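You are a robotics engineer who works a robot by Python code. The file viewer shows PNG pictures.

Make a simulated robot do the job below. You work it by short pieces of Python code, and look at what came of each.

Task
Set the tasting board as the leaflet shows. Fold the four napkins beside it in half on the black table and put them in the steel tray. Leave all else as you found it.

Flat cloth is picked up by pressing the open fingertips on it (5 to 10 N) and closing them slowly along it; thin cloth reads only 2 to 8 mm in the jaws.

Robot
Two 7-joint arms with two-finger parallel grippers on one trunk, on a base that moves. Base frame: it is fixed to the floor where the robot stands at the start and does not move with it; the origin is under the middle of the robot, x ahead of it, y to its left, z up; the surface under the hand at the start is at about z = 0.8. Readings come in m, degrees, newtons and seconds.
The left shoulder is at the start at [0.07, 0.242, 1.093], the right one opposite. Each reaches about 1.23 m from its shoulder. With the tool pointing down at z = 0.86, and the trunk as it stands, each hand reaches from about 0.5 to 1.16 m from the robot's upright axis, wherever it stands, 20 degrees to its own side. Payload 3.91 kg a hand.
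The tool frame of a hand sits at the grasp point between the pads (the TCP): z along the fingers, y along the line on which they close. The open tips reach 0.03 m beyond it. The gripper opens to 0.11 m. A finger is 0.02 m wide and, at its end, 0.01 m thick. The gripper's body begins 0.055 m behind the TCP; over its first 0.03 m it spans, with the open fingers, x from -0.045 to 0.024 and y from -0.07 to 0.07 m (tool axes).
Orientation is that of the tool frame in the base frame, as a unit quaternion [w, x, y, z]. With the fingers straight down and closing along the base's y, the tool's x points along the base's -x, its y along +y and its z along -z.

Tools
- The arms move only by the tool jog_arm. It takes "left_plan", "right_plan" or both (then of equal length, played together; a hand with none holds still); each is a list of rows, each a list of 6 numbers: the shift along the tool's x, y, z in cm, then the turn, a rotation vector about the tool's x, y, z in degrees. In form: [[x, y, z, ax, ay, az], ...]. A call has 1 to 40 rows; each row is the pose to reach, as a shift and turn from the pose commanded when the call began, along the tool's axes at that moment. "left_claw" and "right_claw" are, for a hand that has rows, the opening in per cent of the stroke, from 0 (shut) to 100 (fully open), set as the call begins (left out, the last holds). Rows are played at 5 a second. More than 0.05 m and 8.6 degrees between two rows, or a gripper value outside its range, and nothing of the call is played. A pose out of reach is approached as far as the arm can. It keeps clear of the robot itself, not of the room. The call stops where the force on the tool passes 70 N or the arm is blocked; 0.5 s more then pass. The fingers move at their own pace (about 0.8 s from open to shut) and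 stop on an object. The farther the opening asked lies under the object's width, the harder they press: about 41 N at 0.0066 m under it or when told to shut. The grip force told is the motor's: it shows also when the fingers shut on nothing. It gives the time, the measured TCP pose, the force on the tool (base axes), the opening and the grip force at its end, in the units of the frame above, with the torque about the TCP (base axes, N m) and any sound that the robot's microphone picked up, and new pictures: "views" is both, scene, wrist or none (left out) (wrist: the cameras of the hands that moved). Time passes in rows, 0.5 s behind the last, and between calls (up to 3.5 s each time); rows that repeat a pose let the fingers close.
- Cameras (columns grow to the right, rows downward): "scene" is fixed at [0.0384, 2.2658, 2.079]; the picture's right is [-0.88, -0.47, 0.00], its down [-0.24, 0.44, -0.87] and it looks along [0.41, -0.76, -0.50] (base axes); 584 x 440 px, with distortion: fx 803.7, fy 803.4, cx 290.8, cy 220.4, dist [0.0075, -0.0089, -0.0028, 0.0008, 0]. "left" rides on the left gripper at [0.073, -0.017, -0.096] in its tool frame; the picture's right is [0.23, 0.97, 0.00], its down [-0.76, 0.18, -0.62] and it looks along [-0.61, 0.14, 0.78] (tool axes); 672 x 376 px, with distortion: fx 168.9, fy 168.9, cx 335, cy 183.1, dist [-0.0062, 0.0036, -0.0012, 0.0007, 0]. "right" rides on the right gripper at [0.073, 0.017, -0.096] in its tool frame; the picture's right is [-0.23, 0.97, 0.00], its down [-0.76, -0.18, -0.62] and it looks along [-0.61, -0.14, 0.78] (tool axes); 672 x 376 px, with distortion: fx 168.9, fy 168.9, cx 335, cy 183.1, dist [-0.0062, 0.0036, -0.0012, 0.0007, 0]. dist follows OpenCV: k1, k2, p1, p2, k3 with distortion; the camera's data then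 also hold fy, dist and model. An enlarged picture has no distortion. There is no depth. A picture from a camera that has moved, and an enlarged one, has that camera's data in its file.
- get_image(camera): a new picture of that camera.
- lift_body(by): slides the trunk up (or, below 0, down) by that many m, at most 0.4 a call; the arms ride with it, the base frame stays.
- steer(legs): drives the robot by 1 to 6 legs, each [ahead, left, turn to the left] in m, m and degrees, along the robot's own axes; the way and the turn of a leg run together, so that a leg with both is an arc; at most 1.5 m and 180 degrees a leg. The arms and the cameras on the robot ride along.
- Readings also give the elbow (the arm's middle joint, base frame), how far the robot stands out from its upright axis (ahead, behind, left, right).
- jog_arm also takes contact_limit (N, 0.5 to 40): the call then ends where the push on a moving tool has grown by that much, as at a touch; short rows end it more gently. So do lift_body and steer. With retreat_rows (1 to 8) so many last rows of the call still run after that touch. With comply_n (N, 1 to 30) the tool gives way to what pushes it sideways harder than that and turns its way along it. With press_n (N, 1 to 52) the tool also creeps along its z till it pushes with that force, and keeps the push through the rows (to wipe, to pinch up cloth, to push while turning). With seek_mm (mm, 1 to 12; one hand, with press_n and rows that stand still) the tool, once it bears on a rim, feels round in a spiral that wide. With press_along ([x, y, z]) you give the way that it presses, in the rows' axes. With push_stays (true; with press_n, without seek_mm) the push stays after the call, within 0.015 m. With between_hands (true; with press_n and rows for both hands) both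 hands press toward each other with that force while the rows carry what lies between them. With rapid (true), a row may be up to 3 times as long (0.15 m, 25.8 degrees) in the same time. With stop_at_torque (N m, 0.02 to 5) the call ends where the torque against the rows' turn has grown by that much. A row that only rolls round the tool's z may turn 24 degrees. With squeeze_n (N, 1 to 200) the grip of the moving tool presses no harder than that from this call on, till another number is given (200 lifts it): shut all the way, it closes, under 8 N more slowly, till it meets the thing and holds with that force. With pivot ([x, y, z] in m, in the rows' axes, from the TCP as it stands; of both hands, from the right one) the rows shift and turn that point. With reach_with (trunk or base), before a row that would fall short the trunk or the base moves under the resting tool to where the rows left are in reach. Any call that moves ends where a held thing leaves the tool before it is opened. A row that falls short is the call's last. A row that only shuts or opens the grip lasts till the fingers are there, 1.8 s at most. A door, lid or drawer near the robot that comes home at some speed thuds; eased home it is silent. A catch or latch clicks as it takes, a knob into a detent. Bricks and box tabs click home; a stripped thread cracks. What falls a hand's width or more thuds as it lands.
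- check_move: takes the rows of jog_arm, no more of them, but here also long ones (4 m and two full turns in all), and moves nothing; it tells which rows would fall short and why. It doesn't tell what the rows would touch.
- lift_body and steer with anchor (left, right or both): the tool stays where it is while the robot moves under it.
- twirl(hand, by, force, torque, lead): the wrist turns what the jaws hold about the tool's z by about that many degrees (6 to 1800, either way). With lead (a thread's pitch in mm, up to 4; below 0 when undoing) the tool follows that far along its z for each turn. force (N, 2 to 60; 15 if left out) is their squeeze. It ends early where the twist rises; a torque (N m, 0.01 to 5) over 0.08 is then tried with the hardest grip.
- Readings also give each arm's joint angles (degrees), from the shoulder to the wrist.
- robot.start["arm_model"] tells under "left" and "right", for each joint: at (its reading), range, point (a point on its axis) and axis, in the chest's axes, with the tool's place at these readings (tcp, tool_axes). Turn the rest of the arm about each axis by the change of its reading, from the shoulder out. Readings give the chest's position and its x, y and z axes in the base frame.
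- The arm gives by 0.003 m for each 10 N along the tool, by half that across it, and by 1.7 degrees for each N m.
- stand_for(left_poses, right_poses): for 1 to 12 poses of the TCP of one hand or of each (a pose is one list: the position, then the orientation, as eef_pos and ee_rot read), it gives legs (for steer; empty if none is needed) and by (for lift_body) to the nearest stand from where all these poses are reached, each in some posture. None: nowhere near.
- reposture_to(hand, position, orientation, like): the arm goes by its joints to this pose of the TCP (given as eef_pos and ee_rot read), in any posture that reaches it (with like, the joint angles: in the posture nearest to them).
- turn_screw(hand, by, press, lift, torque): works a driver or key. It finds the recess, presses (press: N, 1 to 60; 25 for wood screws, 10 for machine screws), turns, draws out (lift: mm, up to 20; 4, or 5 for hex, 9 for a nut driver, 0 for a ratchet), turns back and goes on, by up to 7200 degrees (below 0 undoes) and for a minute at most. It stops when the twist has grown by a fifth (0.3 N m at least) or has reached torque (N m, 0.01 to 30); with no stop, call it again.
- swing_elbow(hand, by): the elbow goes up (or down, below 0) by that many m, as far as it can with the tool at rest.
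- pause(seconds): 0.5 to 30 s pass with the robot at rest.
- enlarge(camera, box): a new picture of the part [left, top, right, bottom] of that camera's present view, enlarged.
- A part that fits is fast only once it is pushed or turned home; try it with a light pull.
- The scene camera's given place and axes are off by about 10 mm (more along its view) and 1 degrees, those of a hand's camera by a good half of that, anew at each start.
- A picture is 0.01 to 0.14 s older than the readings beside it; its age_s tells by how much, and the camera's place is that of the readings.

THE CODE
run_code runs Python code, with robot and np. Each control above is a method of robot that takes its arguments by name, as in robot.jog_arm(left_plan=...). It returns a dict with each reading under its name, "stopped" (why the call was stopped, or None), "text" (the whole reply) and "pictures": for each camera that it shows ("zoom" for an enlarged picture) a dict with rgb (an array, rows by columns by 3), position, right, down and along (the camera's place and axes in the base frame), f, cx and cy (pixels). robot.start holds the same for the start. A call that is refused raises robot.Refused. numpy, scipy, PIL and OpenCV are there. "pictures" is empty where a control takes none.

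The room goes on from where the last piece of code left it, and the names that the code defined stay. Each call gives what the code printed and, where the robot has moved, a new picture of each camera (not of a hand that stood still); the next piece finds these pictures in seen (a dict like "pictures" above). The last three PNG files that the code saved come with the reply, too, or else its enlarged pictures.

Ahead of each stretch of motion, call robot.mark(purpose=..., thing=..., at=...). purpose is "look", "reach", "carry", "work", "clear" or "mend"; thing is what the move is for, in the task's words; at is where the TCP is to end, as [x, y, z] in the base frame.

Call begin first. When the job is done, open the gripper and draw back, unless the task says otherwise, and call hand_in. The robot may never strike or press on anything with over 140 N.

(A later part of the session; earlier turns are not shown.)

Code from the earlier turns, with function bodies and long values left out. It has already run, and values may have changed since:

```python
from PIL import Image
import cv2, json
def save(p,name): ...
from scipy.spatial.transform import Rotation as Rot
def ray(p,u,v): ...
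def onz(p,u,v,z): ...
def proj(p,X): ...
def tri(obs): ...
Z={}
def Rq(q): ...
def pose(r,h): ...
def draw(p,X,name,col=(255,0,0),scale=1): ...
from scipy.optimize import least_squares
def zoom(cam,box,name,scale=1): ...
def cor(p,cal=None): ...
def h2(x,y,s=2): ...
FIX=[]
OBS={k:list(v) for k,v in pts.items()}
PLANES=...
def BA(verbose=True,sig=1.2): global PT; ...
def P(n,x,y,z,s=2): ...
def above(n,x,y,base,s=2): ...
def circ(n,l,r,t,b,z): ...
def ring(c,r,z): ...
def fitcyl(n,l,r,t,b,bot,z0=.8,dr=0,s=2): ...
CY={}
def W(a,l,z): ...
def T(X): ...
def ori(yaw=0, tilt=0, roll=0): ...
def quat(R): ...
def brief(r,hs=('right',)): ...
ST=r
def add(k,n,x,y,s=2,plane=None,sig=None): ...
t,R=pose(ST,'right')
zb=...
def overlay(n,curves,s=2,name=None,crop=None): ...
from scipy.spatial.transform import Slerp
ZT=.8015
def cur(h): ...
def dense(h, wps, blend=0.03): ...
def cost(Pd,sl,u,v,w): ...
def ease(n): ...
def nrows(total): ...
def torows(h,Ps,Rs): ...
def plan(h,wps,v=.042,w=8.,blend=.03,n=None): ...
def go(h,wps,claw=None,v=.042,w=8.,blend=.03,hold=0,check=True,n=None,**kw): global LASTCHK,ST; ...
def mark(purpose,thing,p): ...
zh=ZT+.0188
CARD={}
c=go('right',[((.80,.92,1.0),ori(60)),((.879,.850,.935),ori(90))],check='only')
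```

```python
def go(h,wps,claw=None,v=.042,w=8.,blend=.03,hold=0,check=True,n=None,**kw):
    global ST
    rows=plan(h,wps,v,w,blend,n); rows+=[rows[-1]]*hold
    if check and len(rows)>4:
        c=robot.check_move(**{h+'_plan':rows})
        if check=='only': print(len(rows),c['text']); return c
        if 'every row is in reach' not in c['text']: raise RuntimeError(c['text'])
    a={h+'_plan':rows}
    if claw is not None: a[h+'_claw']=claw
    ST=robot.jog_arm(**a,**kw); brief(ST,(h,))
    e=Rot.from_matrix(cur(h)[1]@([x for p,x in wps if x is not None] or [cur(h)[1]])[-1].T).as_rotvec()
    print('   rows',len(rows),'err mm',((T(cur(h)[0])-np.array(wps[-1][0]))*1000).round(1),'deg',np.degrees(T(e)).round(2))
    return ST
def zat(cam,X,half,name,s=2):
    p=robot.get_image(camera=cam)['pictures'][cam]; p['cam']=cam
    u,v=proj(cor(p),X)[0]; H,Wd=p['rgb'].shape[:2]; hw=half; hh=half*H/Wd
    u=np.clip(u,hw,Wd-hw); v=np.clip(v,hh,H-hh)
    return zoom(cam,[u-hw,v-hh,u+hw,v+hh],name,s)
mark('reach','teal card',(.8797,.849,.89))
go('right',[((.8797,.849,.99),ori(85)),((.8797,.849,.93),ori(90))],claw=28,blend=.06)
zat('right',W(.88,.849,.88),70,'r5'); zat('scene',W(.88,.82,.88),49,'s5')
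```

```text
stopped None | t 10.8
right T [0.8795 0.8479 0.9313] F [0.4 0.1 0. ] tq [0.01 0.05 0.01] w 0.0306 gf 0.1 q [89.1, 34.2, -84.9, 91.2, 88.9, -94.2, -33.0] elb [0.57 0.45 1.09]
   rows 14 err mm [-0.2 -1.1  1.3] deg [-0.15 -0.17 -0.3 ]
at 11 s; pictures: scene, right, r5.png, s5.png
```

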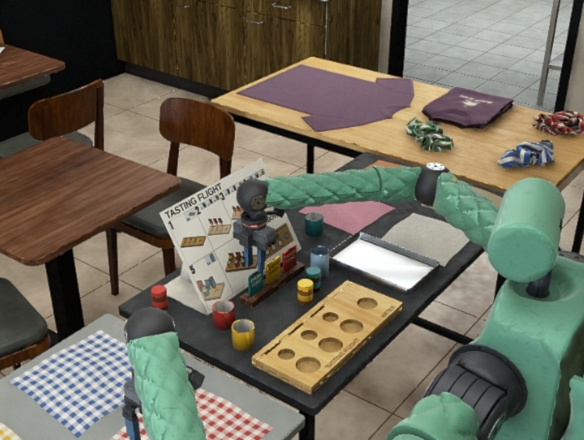

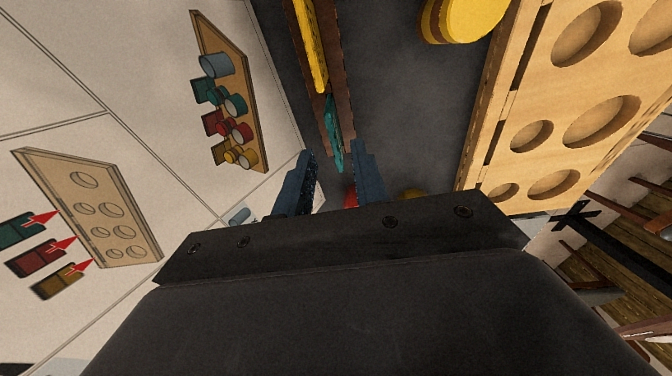

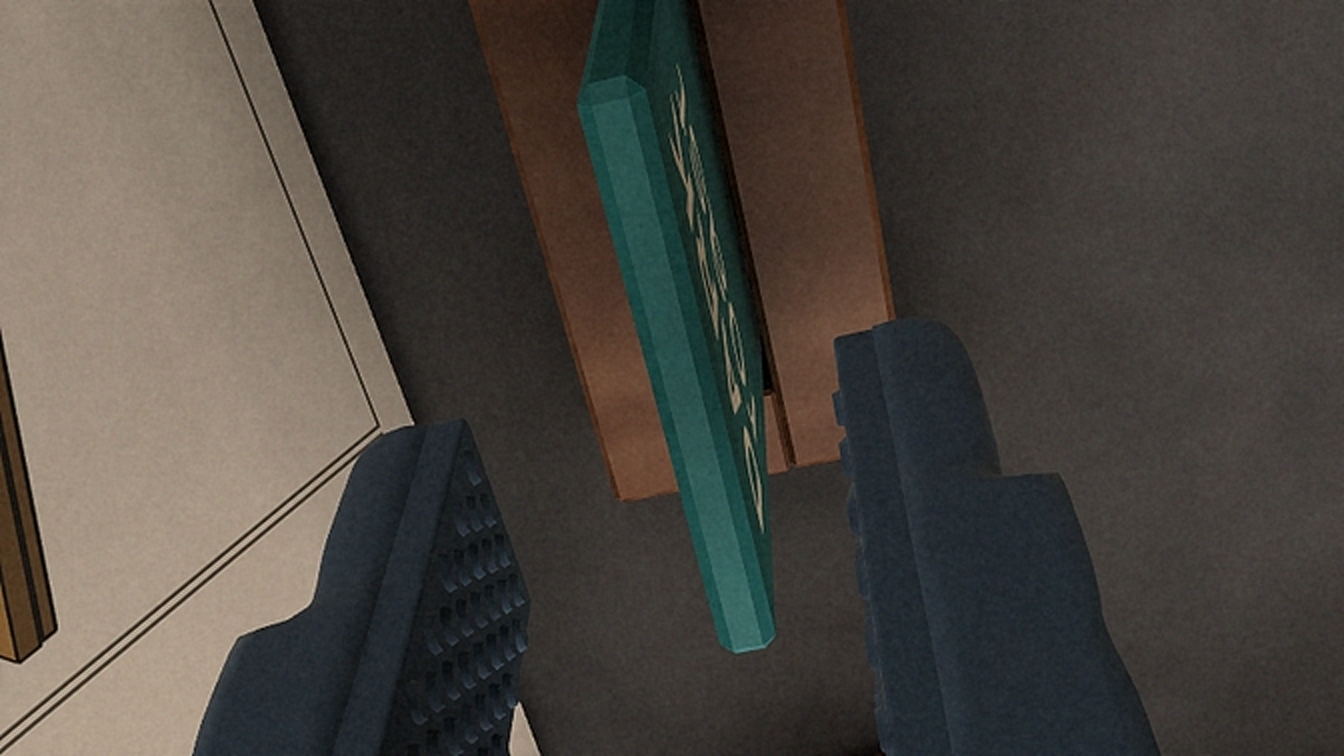

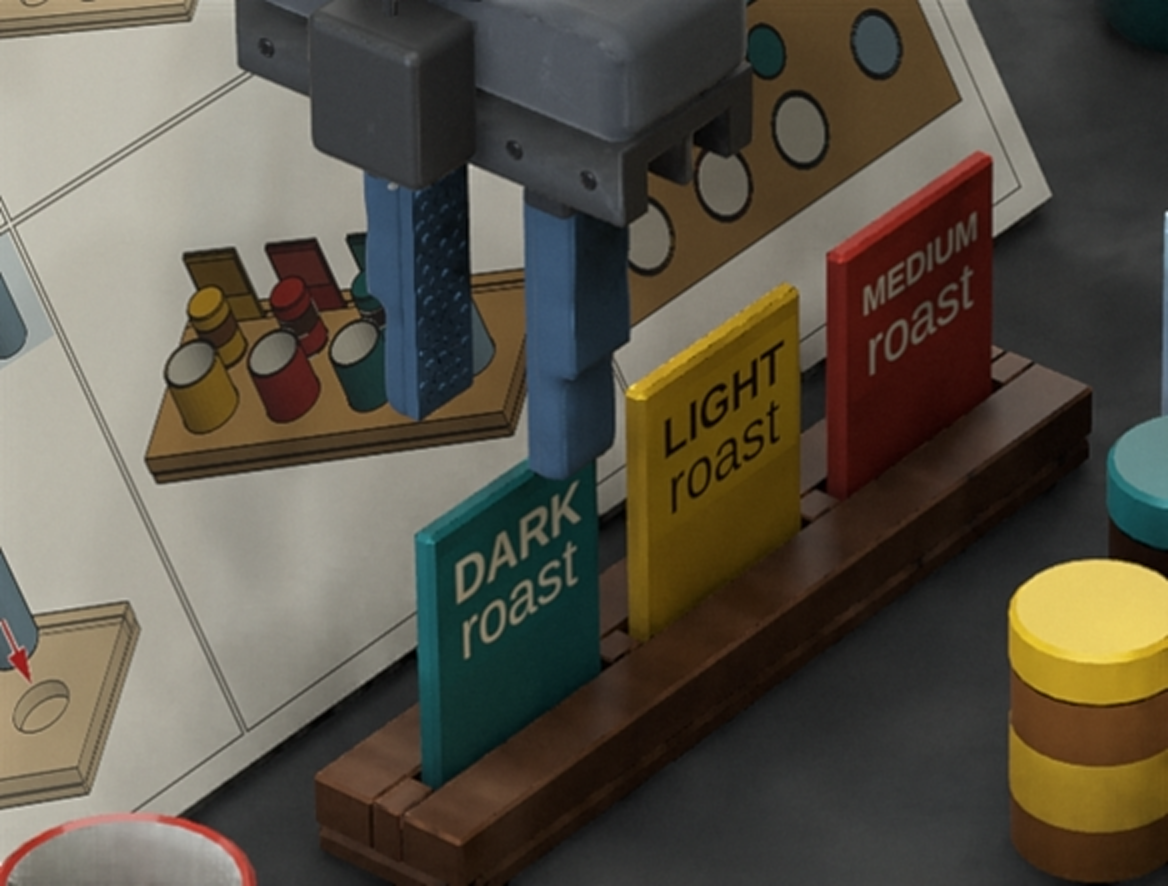

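```python
zoom('right',[400,0,672,230],'r6',2)
t,R=cur('right'); hw=ST['right_grip_width']/2
for n,uv,Tt in(('r5',(467,420),(.01,-hw,.03)),('r5',(834,339),(.01,hw,.03)),('s5',(420,420),(-.01,-hw,.03)),('s5',(473,385),(.01,-hw,.03))):
    print(n,(proj(cor(Z[n]),t+R@np.array(Tt))[0]+.5)*2-.5,uv)
for k,a,b in(('teal tl',(749,651),(425,532)),('teal tr',(612,79),None)):
    if b: print(k,[T(tri([(cor(Z['r5']),*h2(*a)),(cor(Z['s5']),*h2(*b))])[0])], tri([(cor(Z['r5']),*h2(*a)),(cor(Z['s5']),*h2(*b))])[1])
    else: print(k,T(tri([(cor(Z['r5']),*h2(*a)),(cor(Z['sc']),*h2(360,351))])[0]),tri([(cor(Z['r5']),*h2(*a)),(cor(Z['sc']),*h2(360,351))])[1])
for k in PT:
    if k[0]=='s' or 'board' in k: print(k,((proj(cor(Z['r6']),PT[k])[0]+.5)*2-.5).round(1))
```

```text
r5 [474.4053 412.6737] (467, 420)
r5 [828.9091 335.5384] (834, 339)
s5 [427.0506 422.4996] (420, 420)
s5 [483.4932 384.0957] (473, 385)
teal tl [array([0.8796, 0.877 , 0.8878])] [np.float64(0.00042080168048383275), np.float64(0.0004208016804839827)]
teal tr [0.879  0.8188 0.8869] [np.float64(0.0012017500435277364), np.float64(0.0012017500435279457)]
board far-right top [ 1358.3 -1785.6]
board near-right top [ 5638.9 -4562.7]
board near-left top [973.1 676.1]
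s1 nl [650.  687.3]
s1 nr [684.8 594.9]
s2 nl [706.5 537.3]
s2 nr [762.4 389.4]
s3 nl [799.9 288.9]
s3 nr [905.2  10.5]
board far-left top [592.8 726. ]
at 11 s; pictures: r6.png
```

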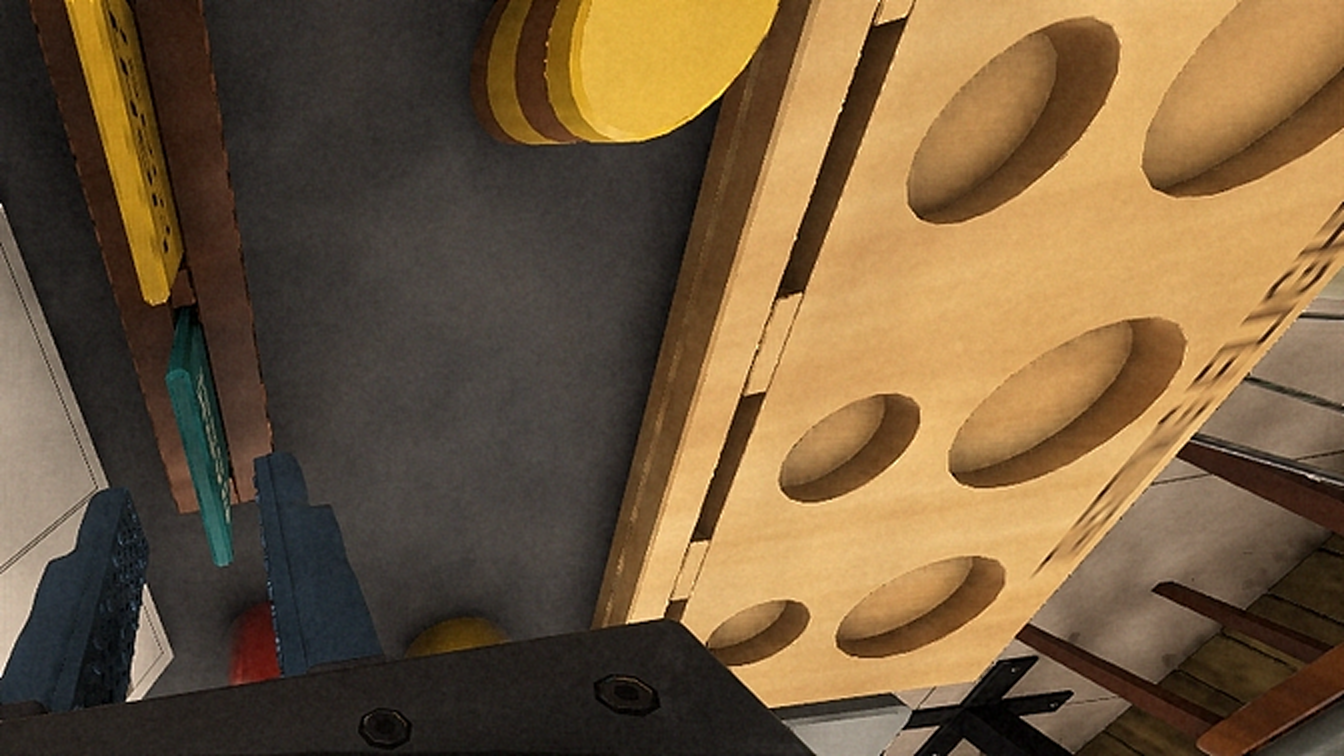

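```python
hw=ST['right_grip_width']/2+.0005
for n,uv,Tt in(('r5',(467,420),(.01,-hw,.03)),('r5',(834,339),(.01,hw,.03)),('s5',(420,420),(-.01,-hw,.03)),('s5',(473,385),(.01,-hw,.03))):
    FIX.append((n,t+R@np.array(Tt),*h2(*uv),2.))
for k,uv in {'s1 nr':(686,599),'s2 nl':(711,540),'s2 nr':(765,392),'s3 nl':(804,292),'s3 nr':(909,17)}.items(): add(k,'r6',*uv)
add('teal tl','r5',749,651,sig=2); add('teal tl','s5',425,532,sig=2); add('teal tl','sc',199,461,sig=2)
add('teal tr','r5',612,79,sig=2); add('teal tr','sc',360,351,sig=2)
add('holder fl','r5',620,501,sig=2); add('holder fl','s5',316,777,sig=2); add('holder fl','r4',933,503,sig=2)
add('yel tl','r6',155,303,sig=2); add('yel tl','s5',635,386,sig=2)
BA()
for k in PT:
    if k[0] in 'sbh' or 'teal' in k or 'yel' in k: print(k,T(PT[k]))
```

```text
scene [ 0.37 -0.3  -0.17] [ 1.6 -3.3  6.2] sd [0.09 0.08 0.08] [3.  3.4 3.1]
left [0.36 0.29 0.5 ] [ 4.3 -3.4 -4.7] sd [0.14 0.08 0.08] [0.4 0.6 0.6]
right [-0.13 -0.52 -0.07] [2.7 3.7 2.5] sd [0.13 0.05 0.08] [0.3 0.4 0.4]
{'table': np.float64(0.799), 'board': np.float64(0.8262)} [0.001  0.0005]
white near-right [0.5623 0.0821 0.7991]
white near-left [0.5914 0.307  0.7988]
white far-right [0.79   0.0481 0.7992]
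tan far-left [ 0.7876 -0.0141  0.7988]
tan near-left [0.5625 0.0388 0.799 ]
pink near-right [0.8522 0.0464 0.7989]
orange near-left [ 0.846  -0.0156  0.7991]
orange far-left [ 1.0733 -0.0437  0.799 ]
board far-right top [0.7959 0.5465 0.8257]
board near-right top [0.6187 0.573  0.8258]
board near-left top [0.6794 0.9871 0.8259]
tan near-right [ 0.5123 -0.1832  0.7991]
water hole [0.7006 0.6208 0.8261]
jar3 hole [0.7604 0.7231 0.8261]
s1 nl [0.8302 0.9371 0.8264]
s1 nr [0.8211 0.8748 0.8262]
s2 nl [0.8163 0.8434 0.8265]
s2 nr [0.8074 0.7811 0.8262]
s3 nl [0.8027 0.7493 0.8263]
s3 nr [0.7935 0.6875 0.8264]
board far-left top [0.8567 0.9613 0.8262]
yjar top [0.8637 0.668  0.8663]
ycup top [0.9165 0.9011 0.8575]
teal tl [0.9965 0.7405 0.8875]
teal tr [0.9869 0.6826 0.8866]
holder fl [1.0201 0.753  0.8207]
yel tl [0.9852 0.6671 0.8886]
big [('fix', 'lefttip', array([ 0.2, -3.3])), ('fix', 'righttip', array([1.7, 2. ])), ('fix', 's2', array([ 2.7, -2.2])), ('fix', 'r2', array([1.4, 2.3])), ('fix', 's5', array([ 2.3, -1.5])), ('teal tr', 'sc', array([3.3, 0.5]))] rms 1.1125558224445287
board far-right top [0.7087 0.6557 0.8257]
board near-right top [0.5295 0.6563 0.8258]
board near-left top [0.5297 1.0748 0.8259]
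s1 nl [0.6862 1.0472 0.8264]
s1 nr [0.6862 0.9842 0.8262]
s2 nl [0.686  0.9524 0.8265]
s2 nr [0.6862 0.8894 0.8262]
s3 nl [0.6861 0.8573 0.8263]
s3 nr [0.686  0.7949 0.8264]
board far-left top [0.709  1.0749 0.8262]
teal tl [0.8792 0.8766 0.8875]
teal tr [0.8781 0.8179 0.8866]
holder fl [0.9007 0.8924 0.8207]
yel tl [0.8785 0.8023 0.8886]
at 11 s; pictures: none, as the robot has not moved
```

```python
def grip(h,claw,**kw):
    global ST
    ST=robot.jog_arm(**{h+'_plan':[[0]*6],h+'_claw':claw},**kw); brief(ST,(h,))
go('right',[((.8787,.8475,.890),ori(90))],v=.02)
grip('right',0,squeeze_n=25)
g=T(cur('right')[0]); G=g.copy()
if ST['right_grip_width']>.002:
    mark('carry','teal card',(.6895,.8261,.895))
    go('right',[((g[0],g[1],.962),None),((.6895,.8261,.962),ori(90)),((.6895,.8261,.916),ori(90))],blend=.035,v=.035)
    zat('right',W(.6895,.826,.83),60,'r7'); zat('scene',W(.6895,.826,.85),49,'s7')
```

```text
stopped None | t 11.9
right T [0.8782 0.8472 0.8899] F [ 0.  -0.2 -0.1] tq [0.03 0.   0.  ] w 0.0306 gf 0.1 q [86.7, 34.4, -86.1, 91.4, 87.3, -91.5, -33.7] elb [0.56 0.45 1.07]
   rows 4 err mm [-0.5 -0.3 -0.1] deg [0.31 0.19 0.19]
stopped None | t 13.3
right T [0.8782 0.8478 0.8899] F [-0.1  0.1 -0.2] tq [-0.02 -0.02  0.  ] w 0.0052 gf 28.1 q [86.7, 34.4, -86.1, 91.3, 87.3, -91.6, -33.6] elb [0.56 0.45 1.07]
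stopped None | t 15.8
right T [0.6893 0.8259 0.9155] F [ 0.1  0.1 -0.1] tq [-0.02  0.01  0.  ] w 0.0052 gf 24.7 q [87.8, 46.2, -85.2, 119.2, 89.8, -93.2, -17.4] elb [0.5  0.36 1.08]
   rows 10 err mm [-0.2 -0.2 -0.5] deg [0.   0.   0.19]
at 16 s; pictures: scene, right, r7.png, s7.png
```

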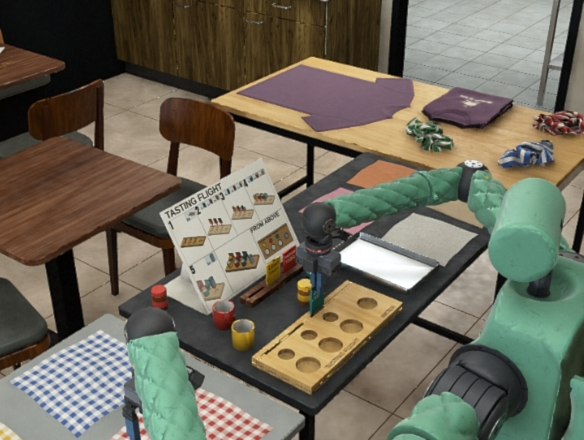

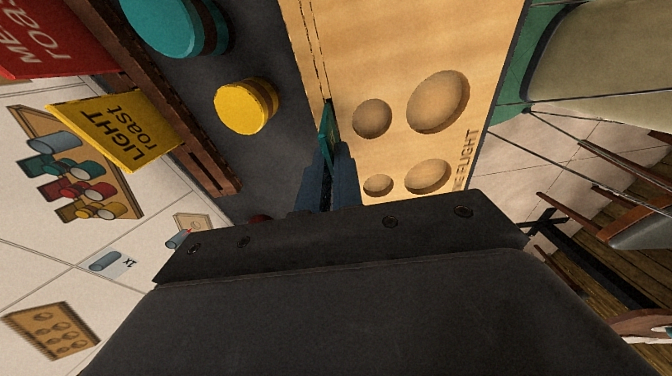

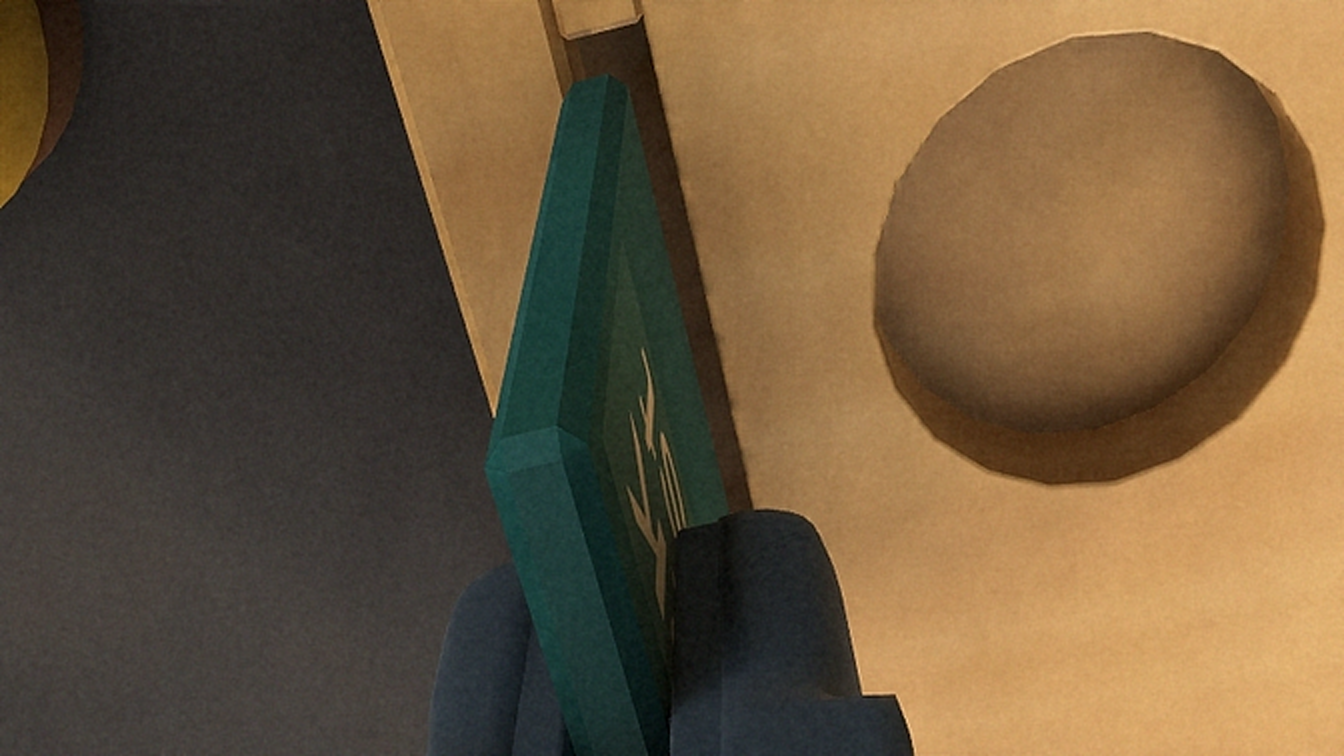

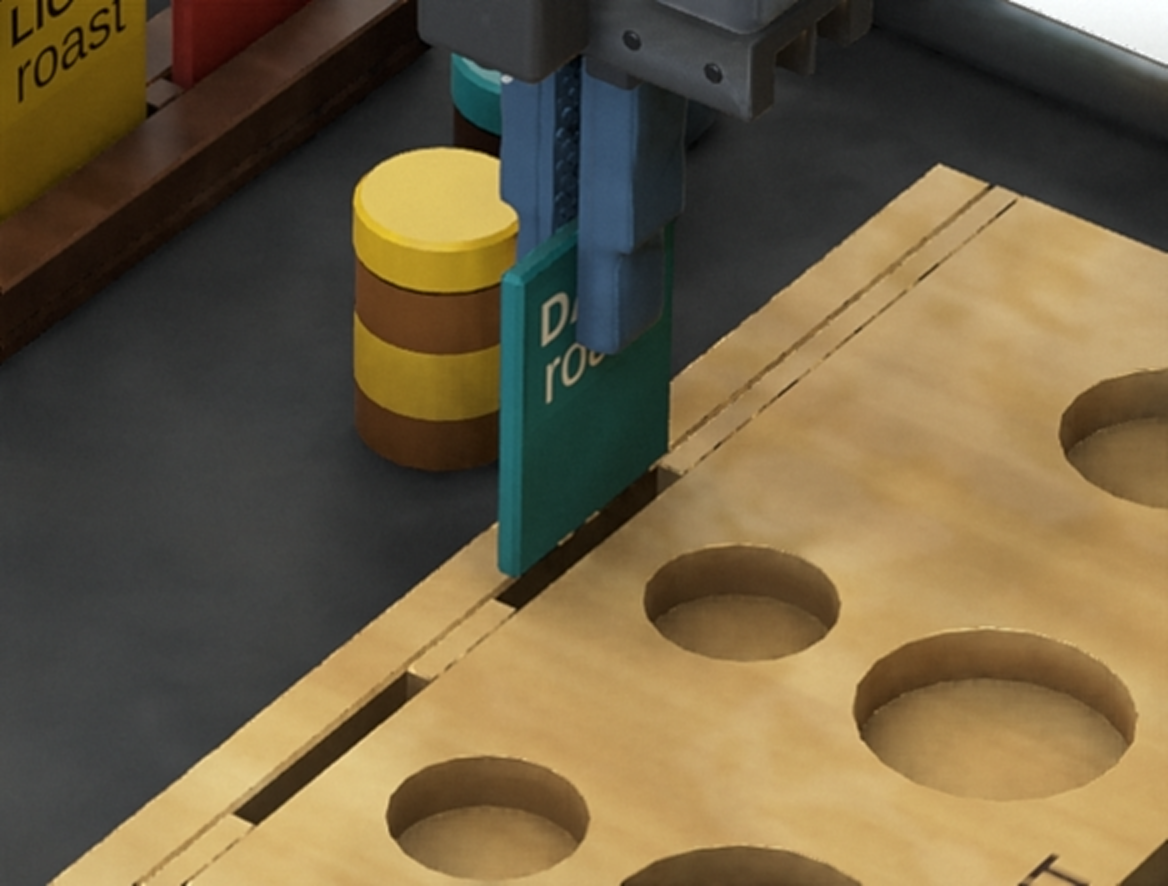

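```python
print('slot right end r7',T(P('r7',563,42,.8262)),T(P('r7',648,22,.8262)))
print('slot scene',[T(P('s7',*a,.8262)) for a in[(492,598),(516,609),(681,477),(659,466)]])
for z in(.830,.832,.834):
    print(z,'card r7',T(P('r7',563,92,z)),T(P('r7',627,84,z)),'scene',T(P('s7',498,568,z)),T(P('s7',521,575,z)),T(P('s7',668,452,z)))
```

```text
slot right end r7 [0.6925 0.7949 0.8262] [0.6847 0.7951 0.8262]
slot scene [array([0.6932, 0.8567, 0.8262]), array([0.6867, 0.8568, 0.8262]), array([0.6859, 0.7949, 0.8262]), array([0.6922, 0.7944, 0.8262])]
0.83 card r7 [0.6932 0.7981 0.83  ] [0.6874 0.7988 0.83  ] scene [0.6956 0.8512 0.83  ] [0.6901 0.8503 0.83  ] [0.6907 0.7932 0.83  ]
0.832 card r7 [0.6929 0.7977 0.832 ] [0.6873 0.7983 0.832 ] scene [0.6941 0.8534 0.832 ] [0.6886 0.8525 0.832 ] [0.6891 0.7956 0.832 ]
0.834 card r7 [0.6927 0.7972 0.834 ] [0.6871 0.7979 0.834 ] scene [0.6925 0.8557 0.834 ] [0.687  0.8547 0.834 ] [0.6876 0.7979 0.834 ]
at 16 s; pictures: none, as the robot has not moved
```

```python
go('right',[((.6888,.8259,.911),ori(90)),((.6888,.8259,.890),ori(90))],v=.005,blend=.001,contact_limit=4)
zat('scene',W(.6895,.826,.85),49,'s7')
```

```text
stopped stopped in row 7 (right hand): the force on the tool changed by as much as was asked; the commanded pose now lies on the row's line, as far along as the tool got | t 17.7
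right T [0.6893 0.8262 0.8956] F [ 0.1 -0.4  0.8] tq [ 0.03  0.03 -0.01] w 0.0052 gf 25.2 q [86.3, 46.2, -85.8, 119.2, 88.2, -92.3, -17.5] elb [0.5  0.36 1.07]
   rows 7 err mm [0.5 0.3 5.6] deg [0.   0.   0.19]
at 18 s; pictures: scene, right, s7.png
```

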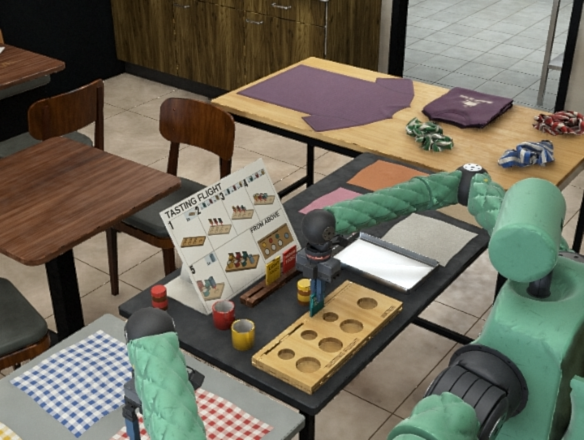

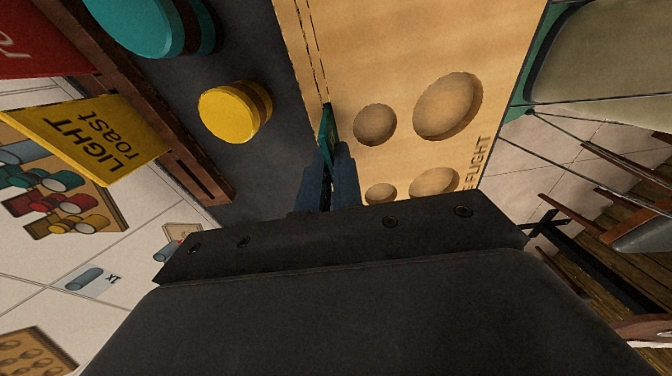

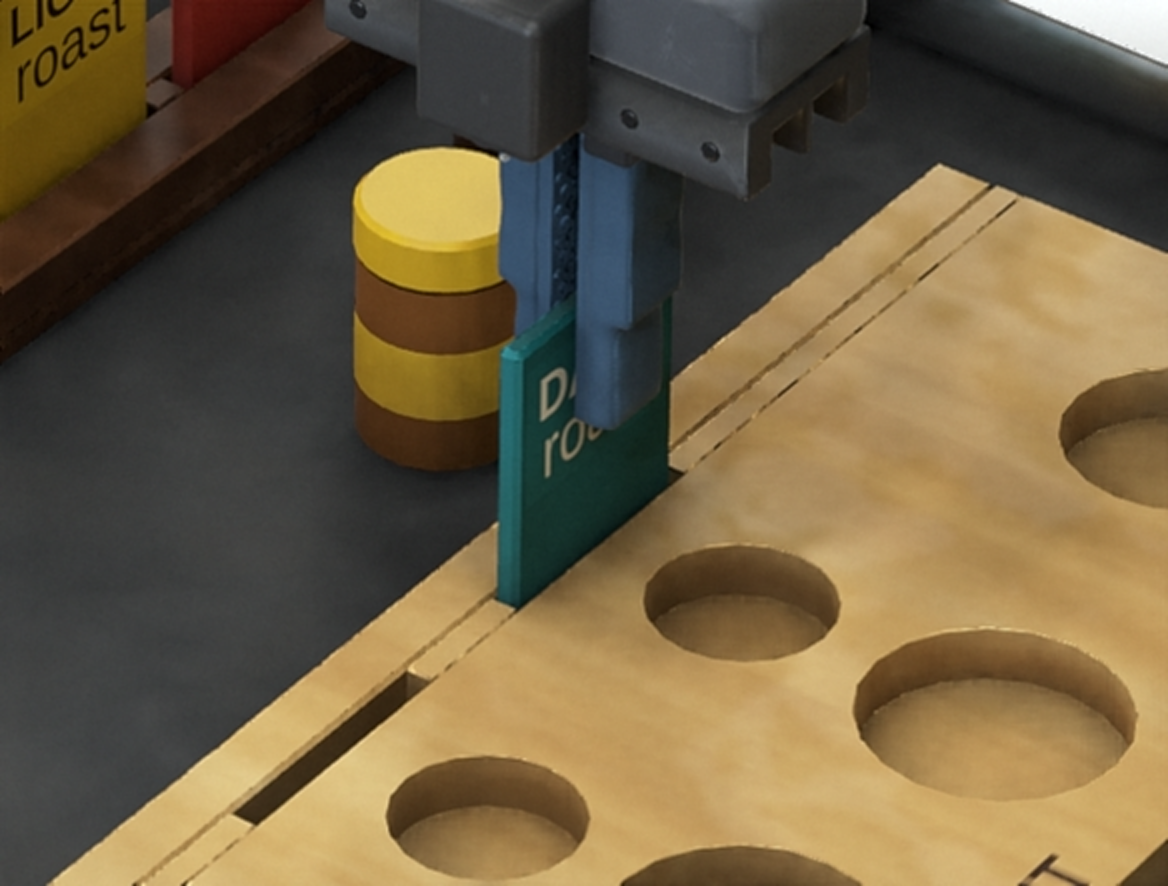

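```python
for k,(bl,tl,br,tr) in dict(teal=((214,715),(208,470),(375,597),(368,355)),yel=((421,570),(418,323),(575,458),(573,218)),red=((619,428),(617,187),(766,320),(765,85))).items():
    a=P('sc',*bl,zh); c=P('sc',*br,zh); CARD[k]=T((a+c)/2); print(k,CARD[k])
off=np.array([.8787,.8475,0])-CARD['teal']; print(off)
g=T(cur('right')[0])
mark('clear','teal card',(g[0],g[1],.945))
grip('right',26)
c=CARD['red']+off; c[0]=.8783
mark('reach','red card',(c[0],c[1],.89))
go('right',[((g[0],g[1],.955),None),((c[0],c[1],.955),ori(90)),((c[0],c[1],.927),ori(90))],blend=.025)
zat('right',W(c[0],c[1],.88),70,'r5')
```

```text
teal [0.8761 0.8484 0.8203]
yel [0.8746 0.7745 0.8203]
red [0.8742 0.6992 0.8203]
[ 0.0026 -0.0009 -0.8203]
stopped None | t 18.2
right T [0.6886 0.8259 0.8952] F [ 0.2  0.  -0.1] tq [ 0.    0.03 -0.01] w 0.0284 gf 0.1 q [86.3, 46.2, -85.8, 119.3, 88.2, -92.4, -17.5] elb [0.5  0.36 1.07]
stopped None | t 20.5
right T [0.8778 0.6968 0.9277] F [ 0.1  0.1 -0.2] tq [-0.02  0.02  0.01] w 0.0284 gf 0.0 q [88.2, 46.0, -84.1, 92.9, 88.6, -94.2, -43.3] elb [0.5  0.36 1.08]
   rows 9 err mm [-0.5 -1.4  0.7] deg [ 0.01 -0.16 -0.21]
at 20 s; pictures: scene, right, r5.png
```

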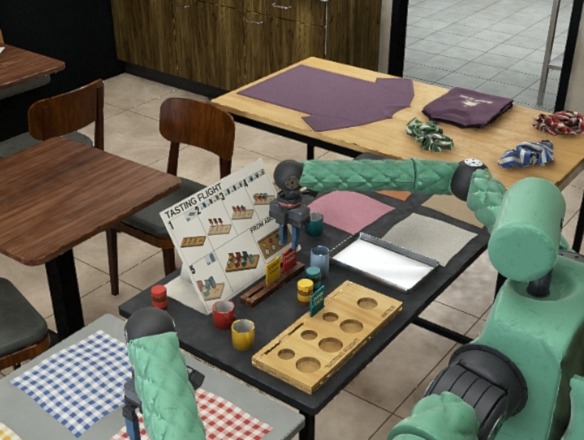

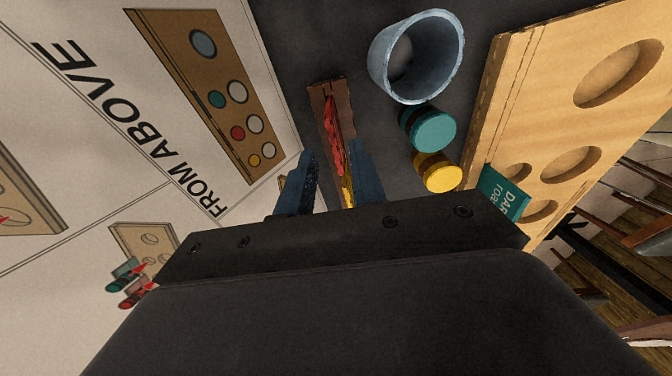

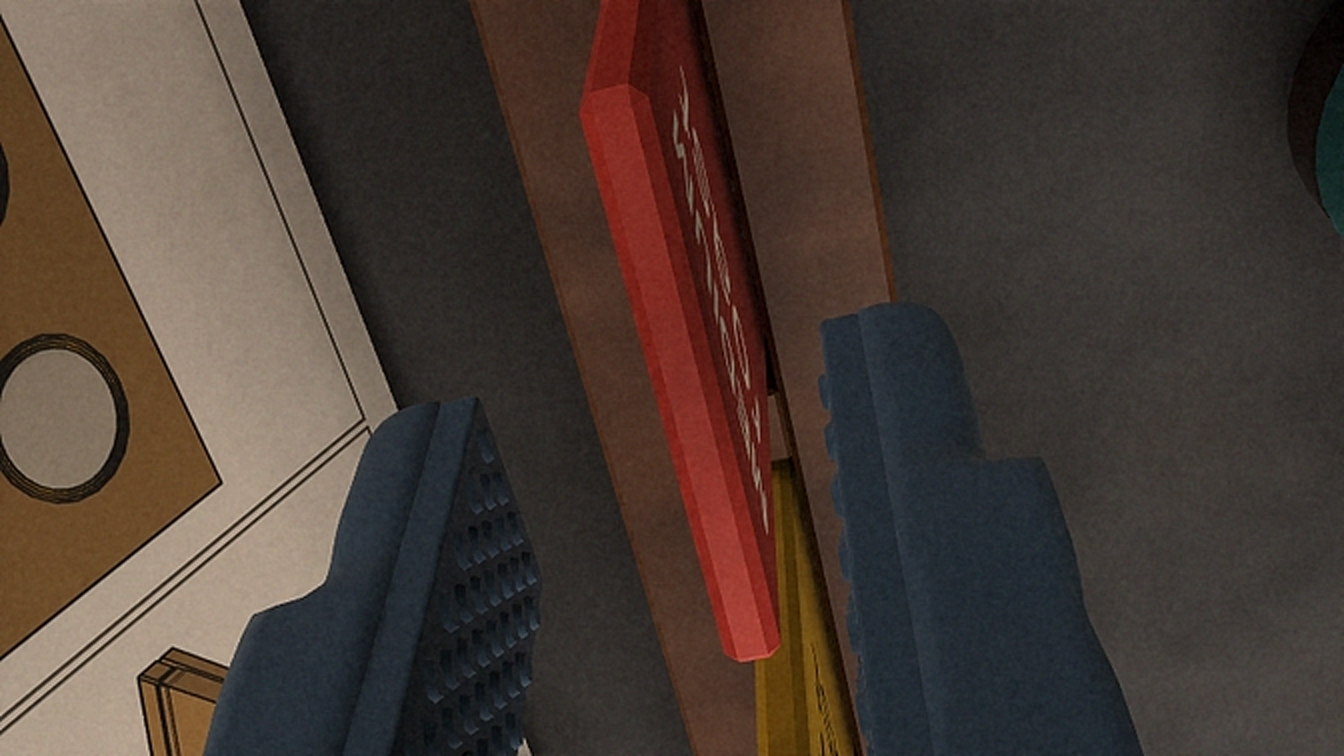

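```python
zoom('right',[350,0,500,200],'rj',2)
e1=T(P('r5',615,88,.8872)); e2=T(P('r5',754,659,.8872)); c=(e1+e2)/2; print(e1,e2,c)
assert abs(c[0]-.878)<.003 and abs(c[1]-.698)<.003
go('right',[((c[0],c[1],.890),ori(90))],v=.02)
grip('right',0)
g=T(cur('right')[0]); dl=g[1]-c[1]
if ST['right_grip_width']>.002:
    mark('carry','red card',(.689,.921,.895))
    go('right',[((g[0],g[1],.98),None),((.689,.921+dl,.98),ori(90)),((.689,.921+dl,.915),ori(90))],blend=.035,v=.038)
    zat('right',W(.6895,.921,.83),60,'r7'); zat('scene',W(.6895,.921,.85),49,'s7')
```

```text
[0.8763 0.6679 0.8872] [0.8774 0.7269 0.8872] [0.8769 0.6974 0.8872]
stopped None | t 21.6
right T [0.8771 0.6983 0.8905] F [0.2 0.1 0. ] tq [-0.01  0.02  0.01] w 0.0284 gf 0.0 q [86.9, 46.1, -85.9, 93.1, 87.5, -91.4, -43.1] elb [0.5  0.36 1.07]
   rows 4 err mm [0.2 0.9 0.5] deg [ 0.02 -0.32 -0.21]
stopped None | t 23.4
right T [0.8772 0.698  0.8902] F [ 0.1 -0.2 -0.1] tq [0.03 0.01 0.  ] w 0.0052 gf 25.2 q [86.7, 46.2, -85.6, 93.0, 87.8, -91.4, -43.3] elb [0.5  0.36 1.07]
stopped None | t 26.6
right T [0.6878 0.9213 0.9133] F [ 0.3  0.2 -0.3] tq [-0.03  0.03  0.  ] w 0.0052 gf 24.8 q [88.0, 36.0, -85.5, 116.3, 89.6, -93.8, -10.2] elb [0.56 0.43 1.08]
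   rows 13 err mm [-1.2 -0.3 -1.7] deg [-0.41  0.05  0.19]
at 27 s; pictures: scene, right, rj.png, r7.png, s7.png
```

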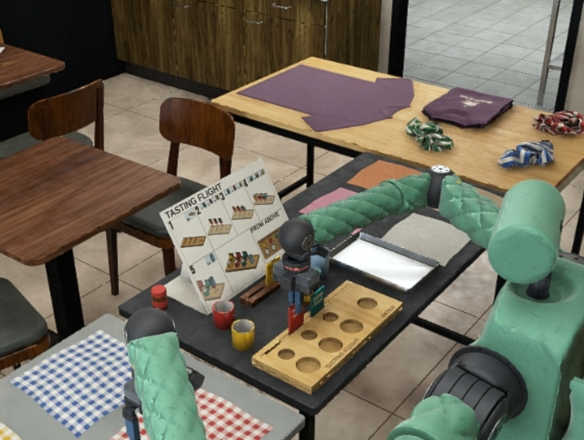

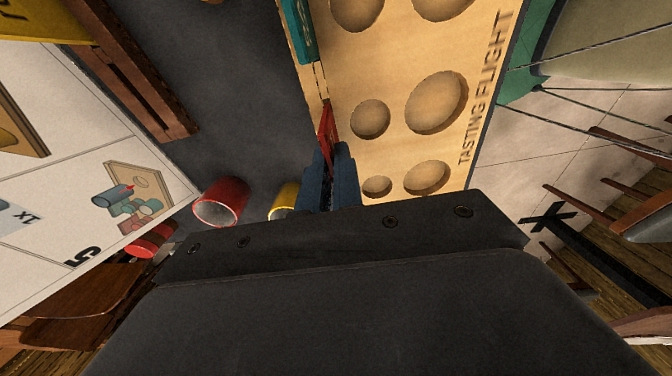

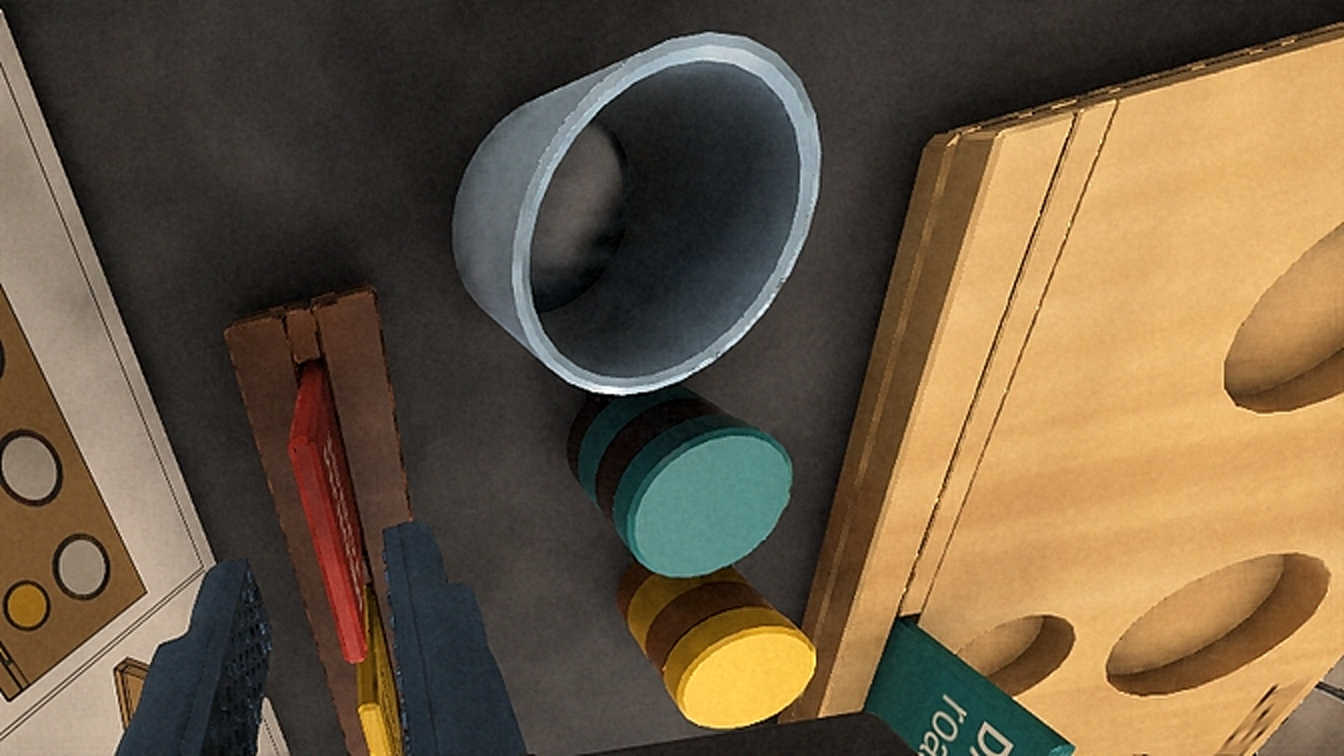

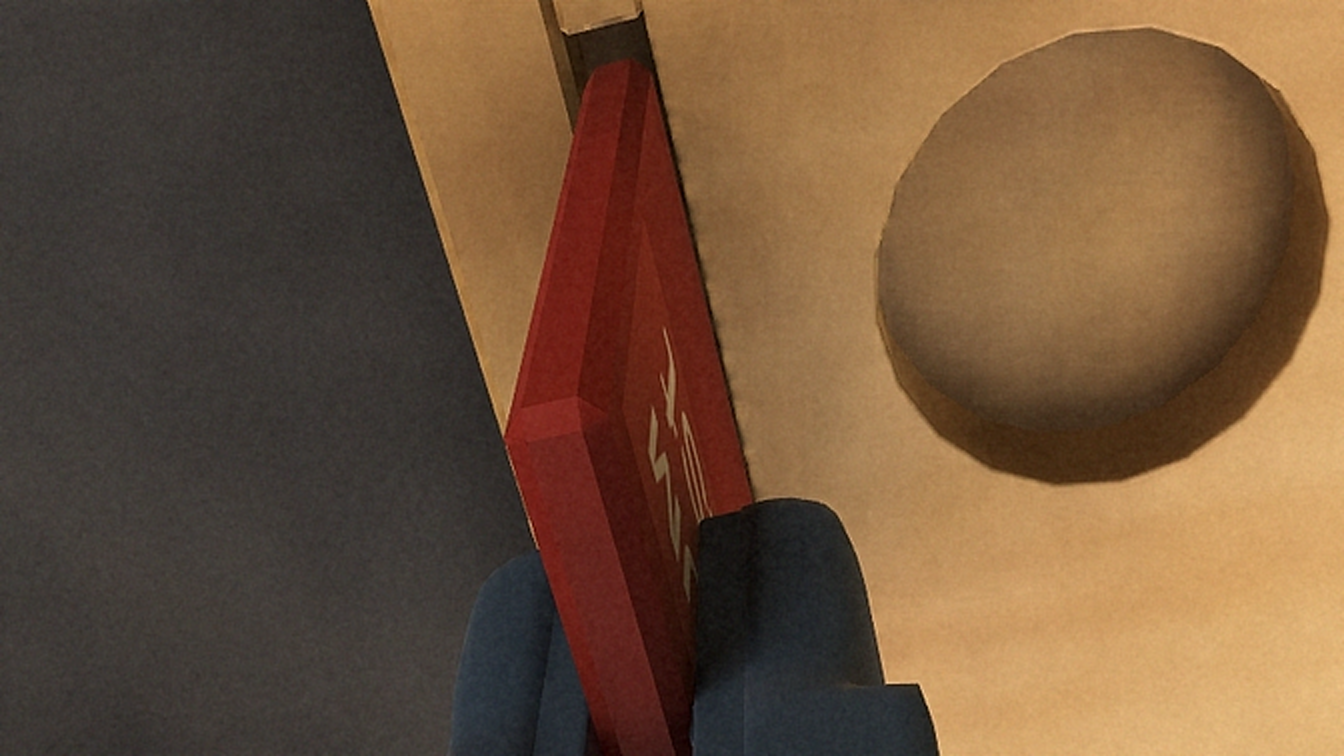

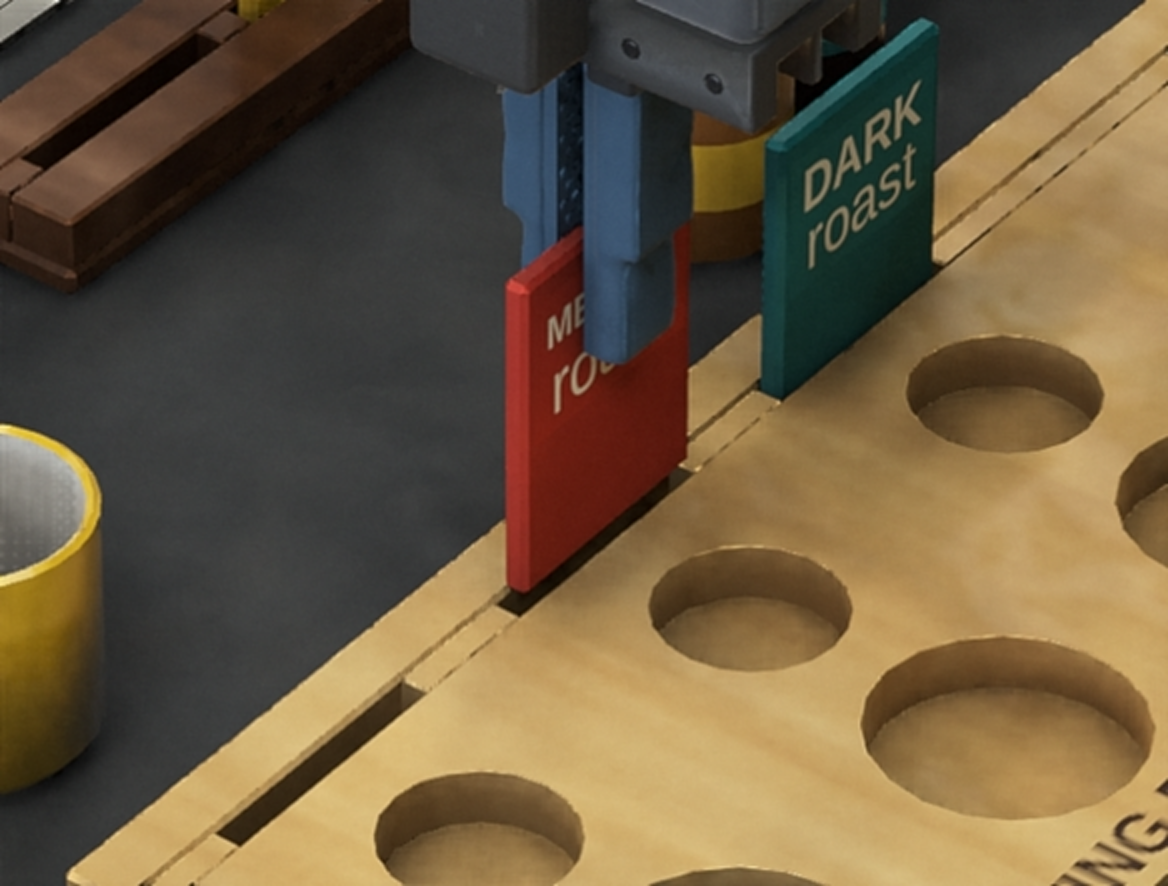

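```python
g=T(cur('right')[0]); z=g[2]-.082
s1,s2=T(P('r7',563,37,.8262)),T(P('r7',648,17,.8262)); c1,c2=T(P('r7',588,78,z)),T(P('r7',653,70,z))
print(s1,s2,c1,c2,'scene',T(P('s7',506,586,z)),T(P('s7',530,592,z)),T(P('s7',686,458,z)))
da=(s1[0]+s2[0]-c1[0]-c2[0])/2+.0003; print(da)
go('right',[((g[0]+da,g[1],.911),None),((g[0]+da,g[1],.890),None)],v=.005,blend=.001,contact_limit=4)
g=T(cur('right')[0])
if g[2]<.898:
    mark('clear','red card',(g[0],g[1],.945)); grip('right',26)
    c=np.array([.8777,.7731,0])
    mark('reach','yellow card',(c[0],c[1],.89))
    go('right',[((g[0],g[1],.955),None),((c[0],c[1],.955),ori(90)),((c[0],c[1],.927),ori(90))],blend=.025)
    zat('right',W(c[0],c[1],.88),70,'r5')
```

```text
[0.6928 0.8894 0.8262] [0.685  0.8895 0.8262] [0.6909 0.8921 0.8313] [0.6852 0.8928 0.8313] scene [0.6905 0.9505 0.8313] [0.6852 0.9491 0.8313] [0.6865 0.8915 0.8313]
0.0011442337431233126
stopped stopped in row 7 (right hand): the force on the tool changed by as much as was asked; the commanded pose now lies on the row's line, as far along as the tool got | t 28.6
right T [0.6895 0.9213 0.8958] F [-0.6 -0.8  1.6] tq [ 0.    0.11 -0.02] w 0.0052 gf 25.4 q [86.8, 35.9, -86.1, 116.0, 88.3, -93.1, -10.4] elb [0.56 0.43 1.07]
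   rows 7 err mm [ 0.6 -0.1  5.8] deg [0. 0. 0.]
stopped None | t 29.3
right T [0.6893 0.9214 0.896 ] F [ 0.5 -0.  -0.1] tq [0.01 0.06 0.01] w 0.0284 gf 0.0 q [86.8, 35.9, -86.1, 116.1, 88.3, -93.2, -10.4] elb [0.56 0.43 1.07]
stopped None | t 32.6
right T [0.8772 0.7725 0.9273] F [ 0.  -0.1  0.1] tq [0.02 0.   0.  ] w 0.0284 gf 0.0 q [88.8, 40.4, -84.4, 92.9, 88.8, -94.4, -38.1] elb [0.53 0.4  1.08]
   rows 9 err mm [-0.5 -0.6  0.3] deg [-0.15 -0.17  0.19]
at 33 s; pictures: scene, right, r5.png
```

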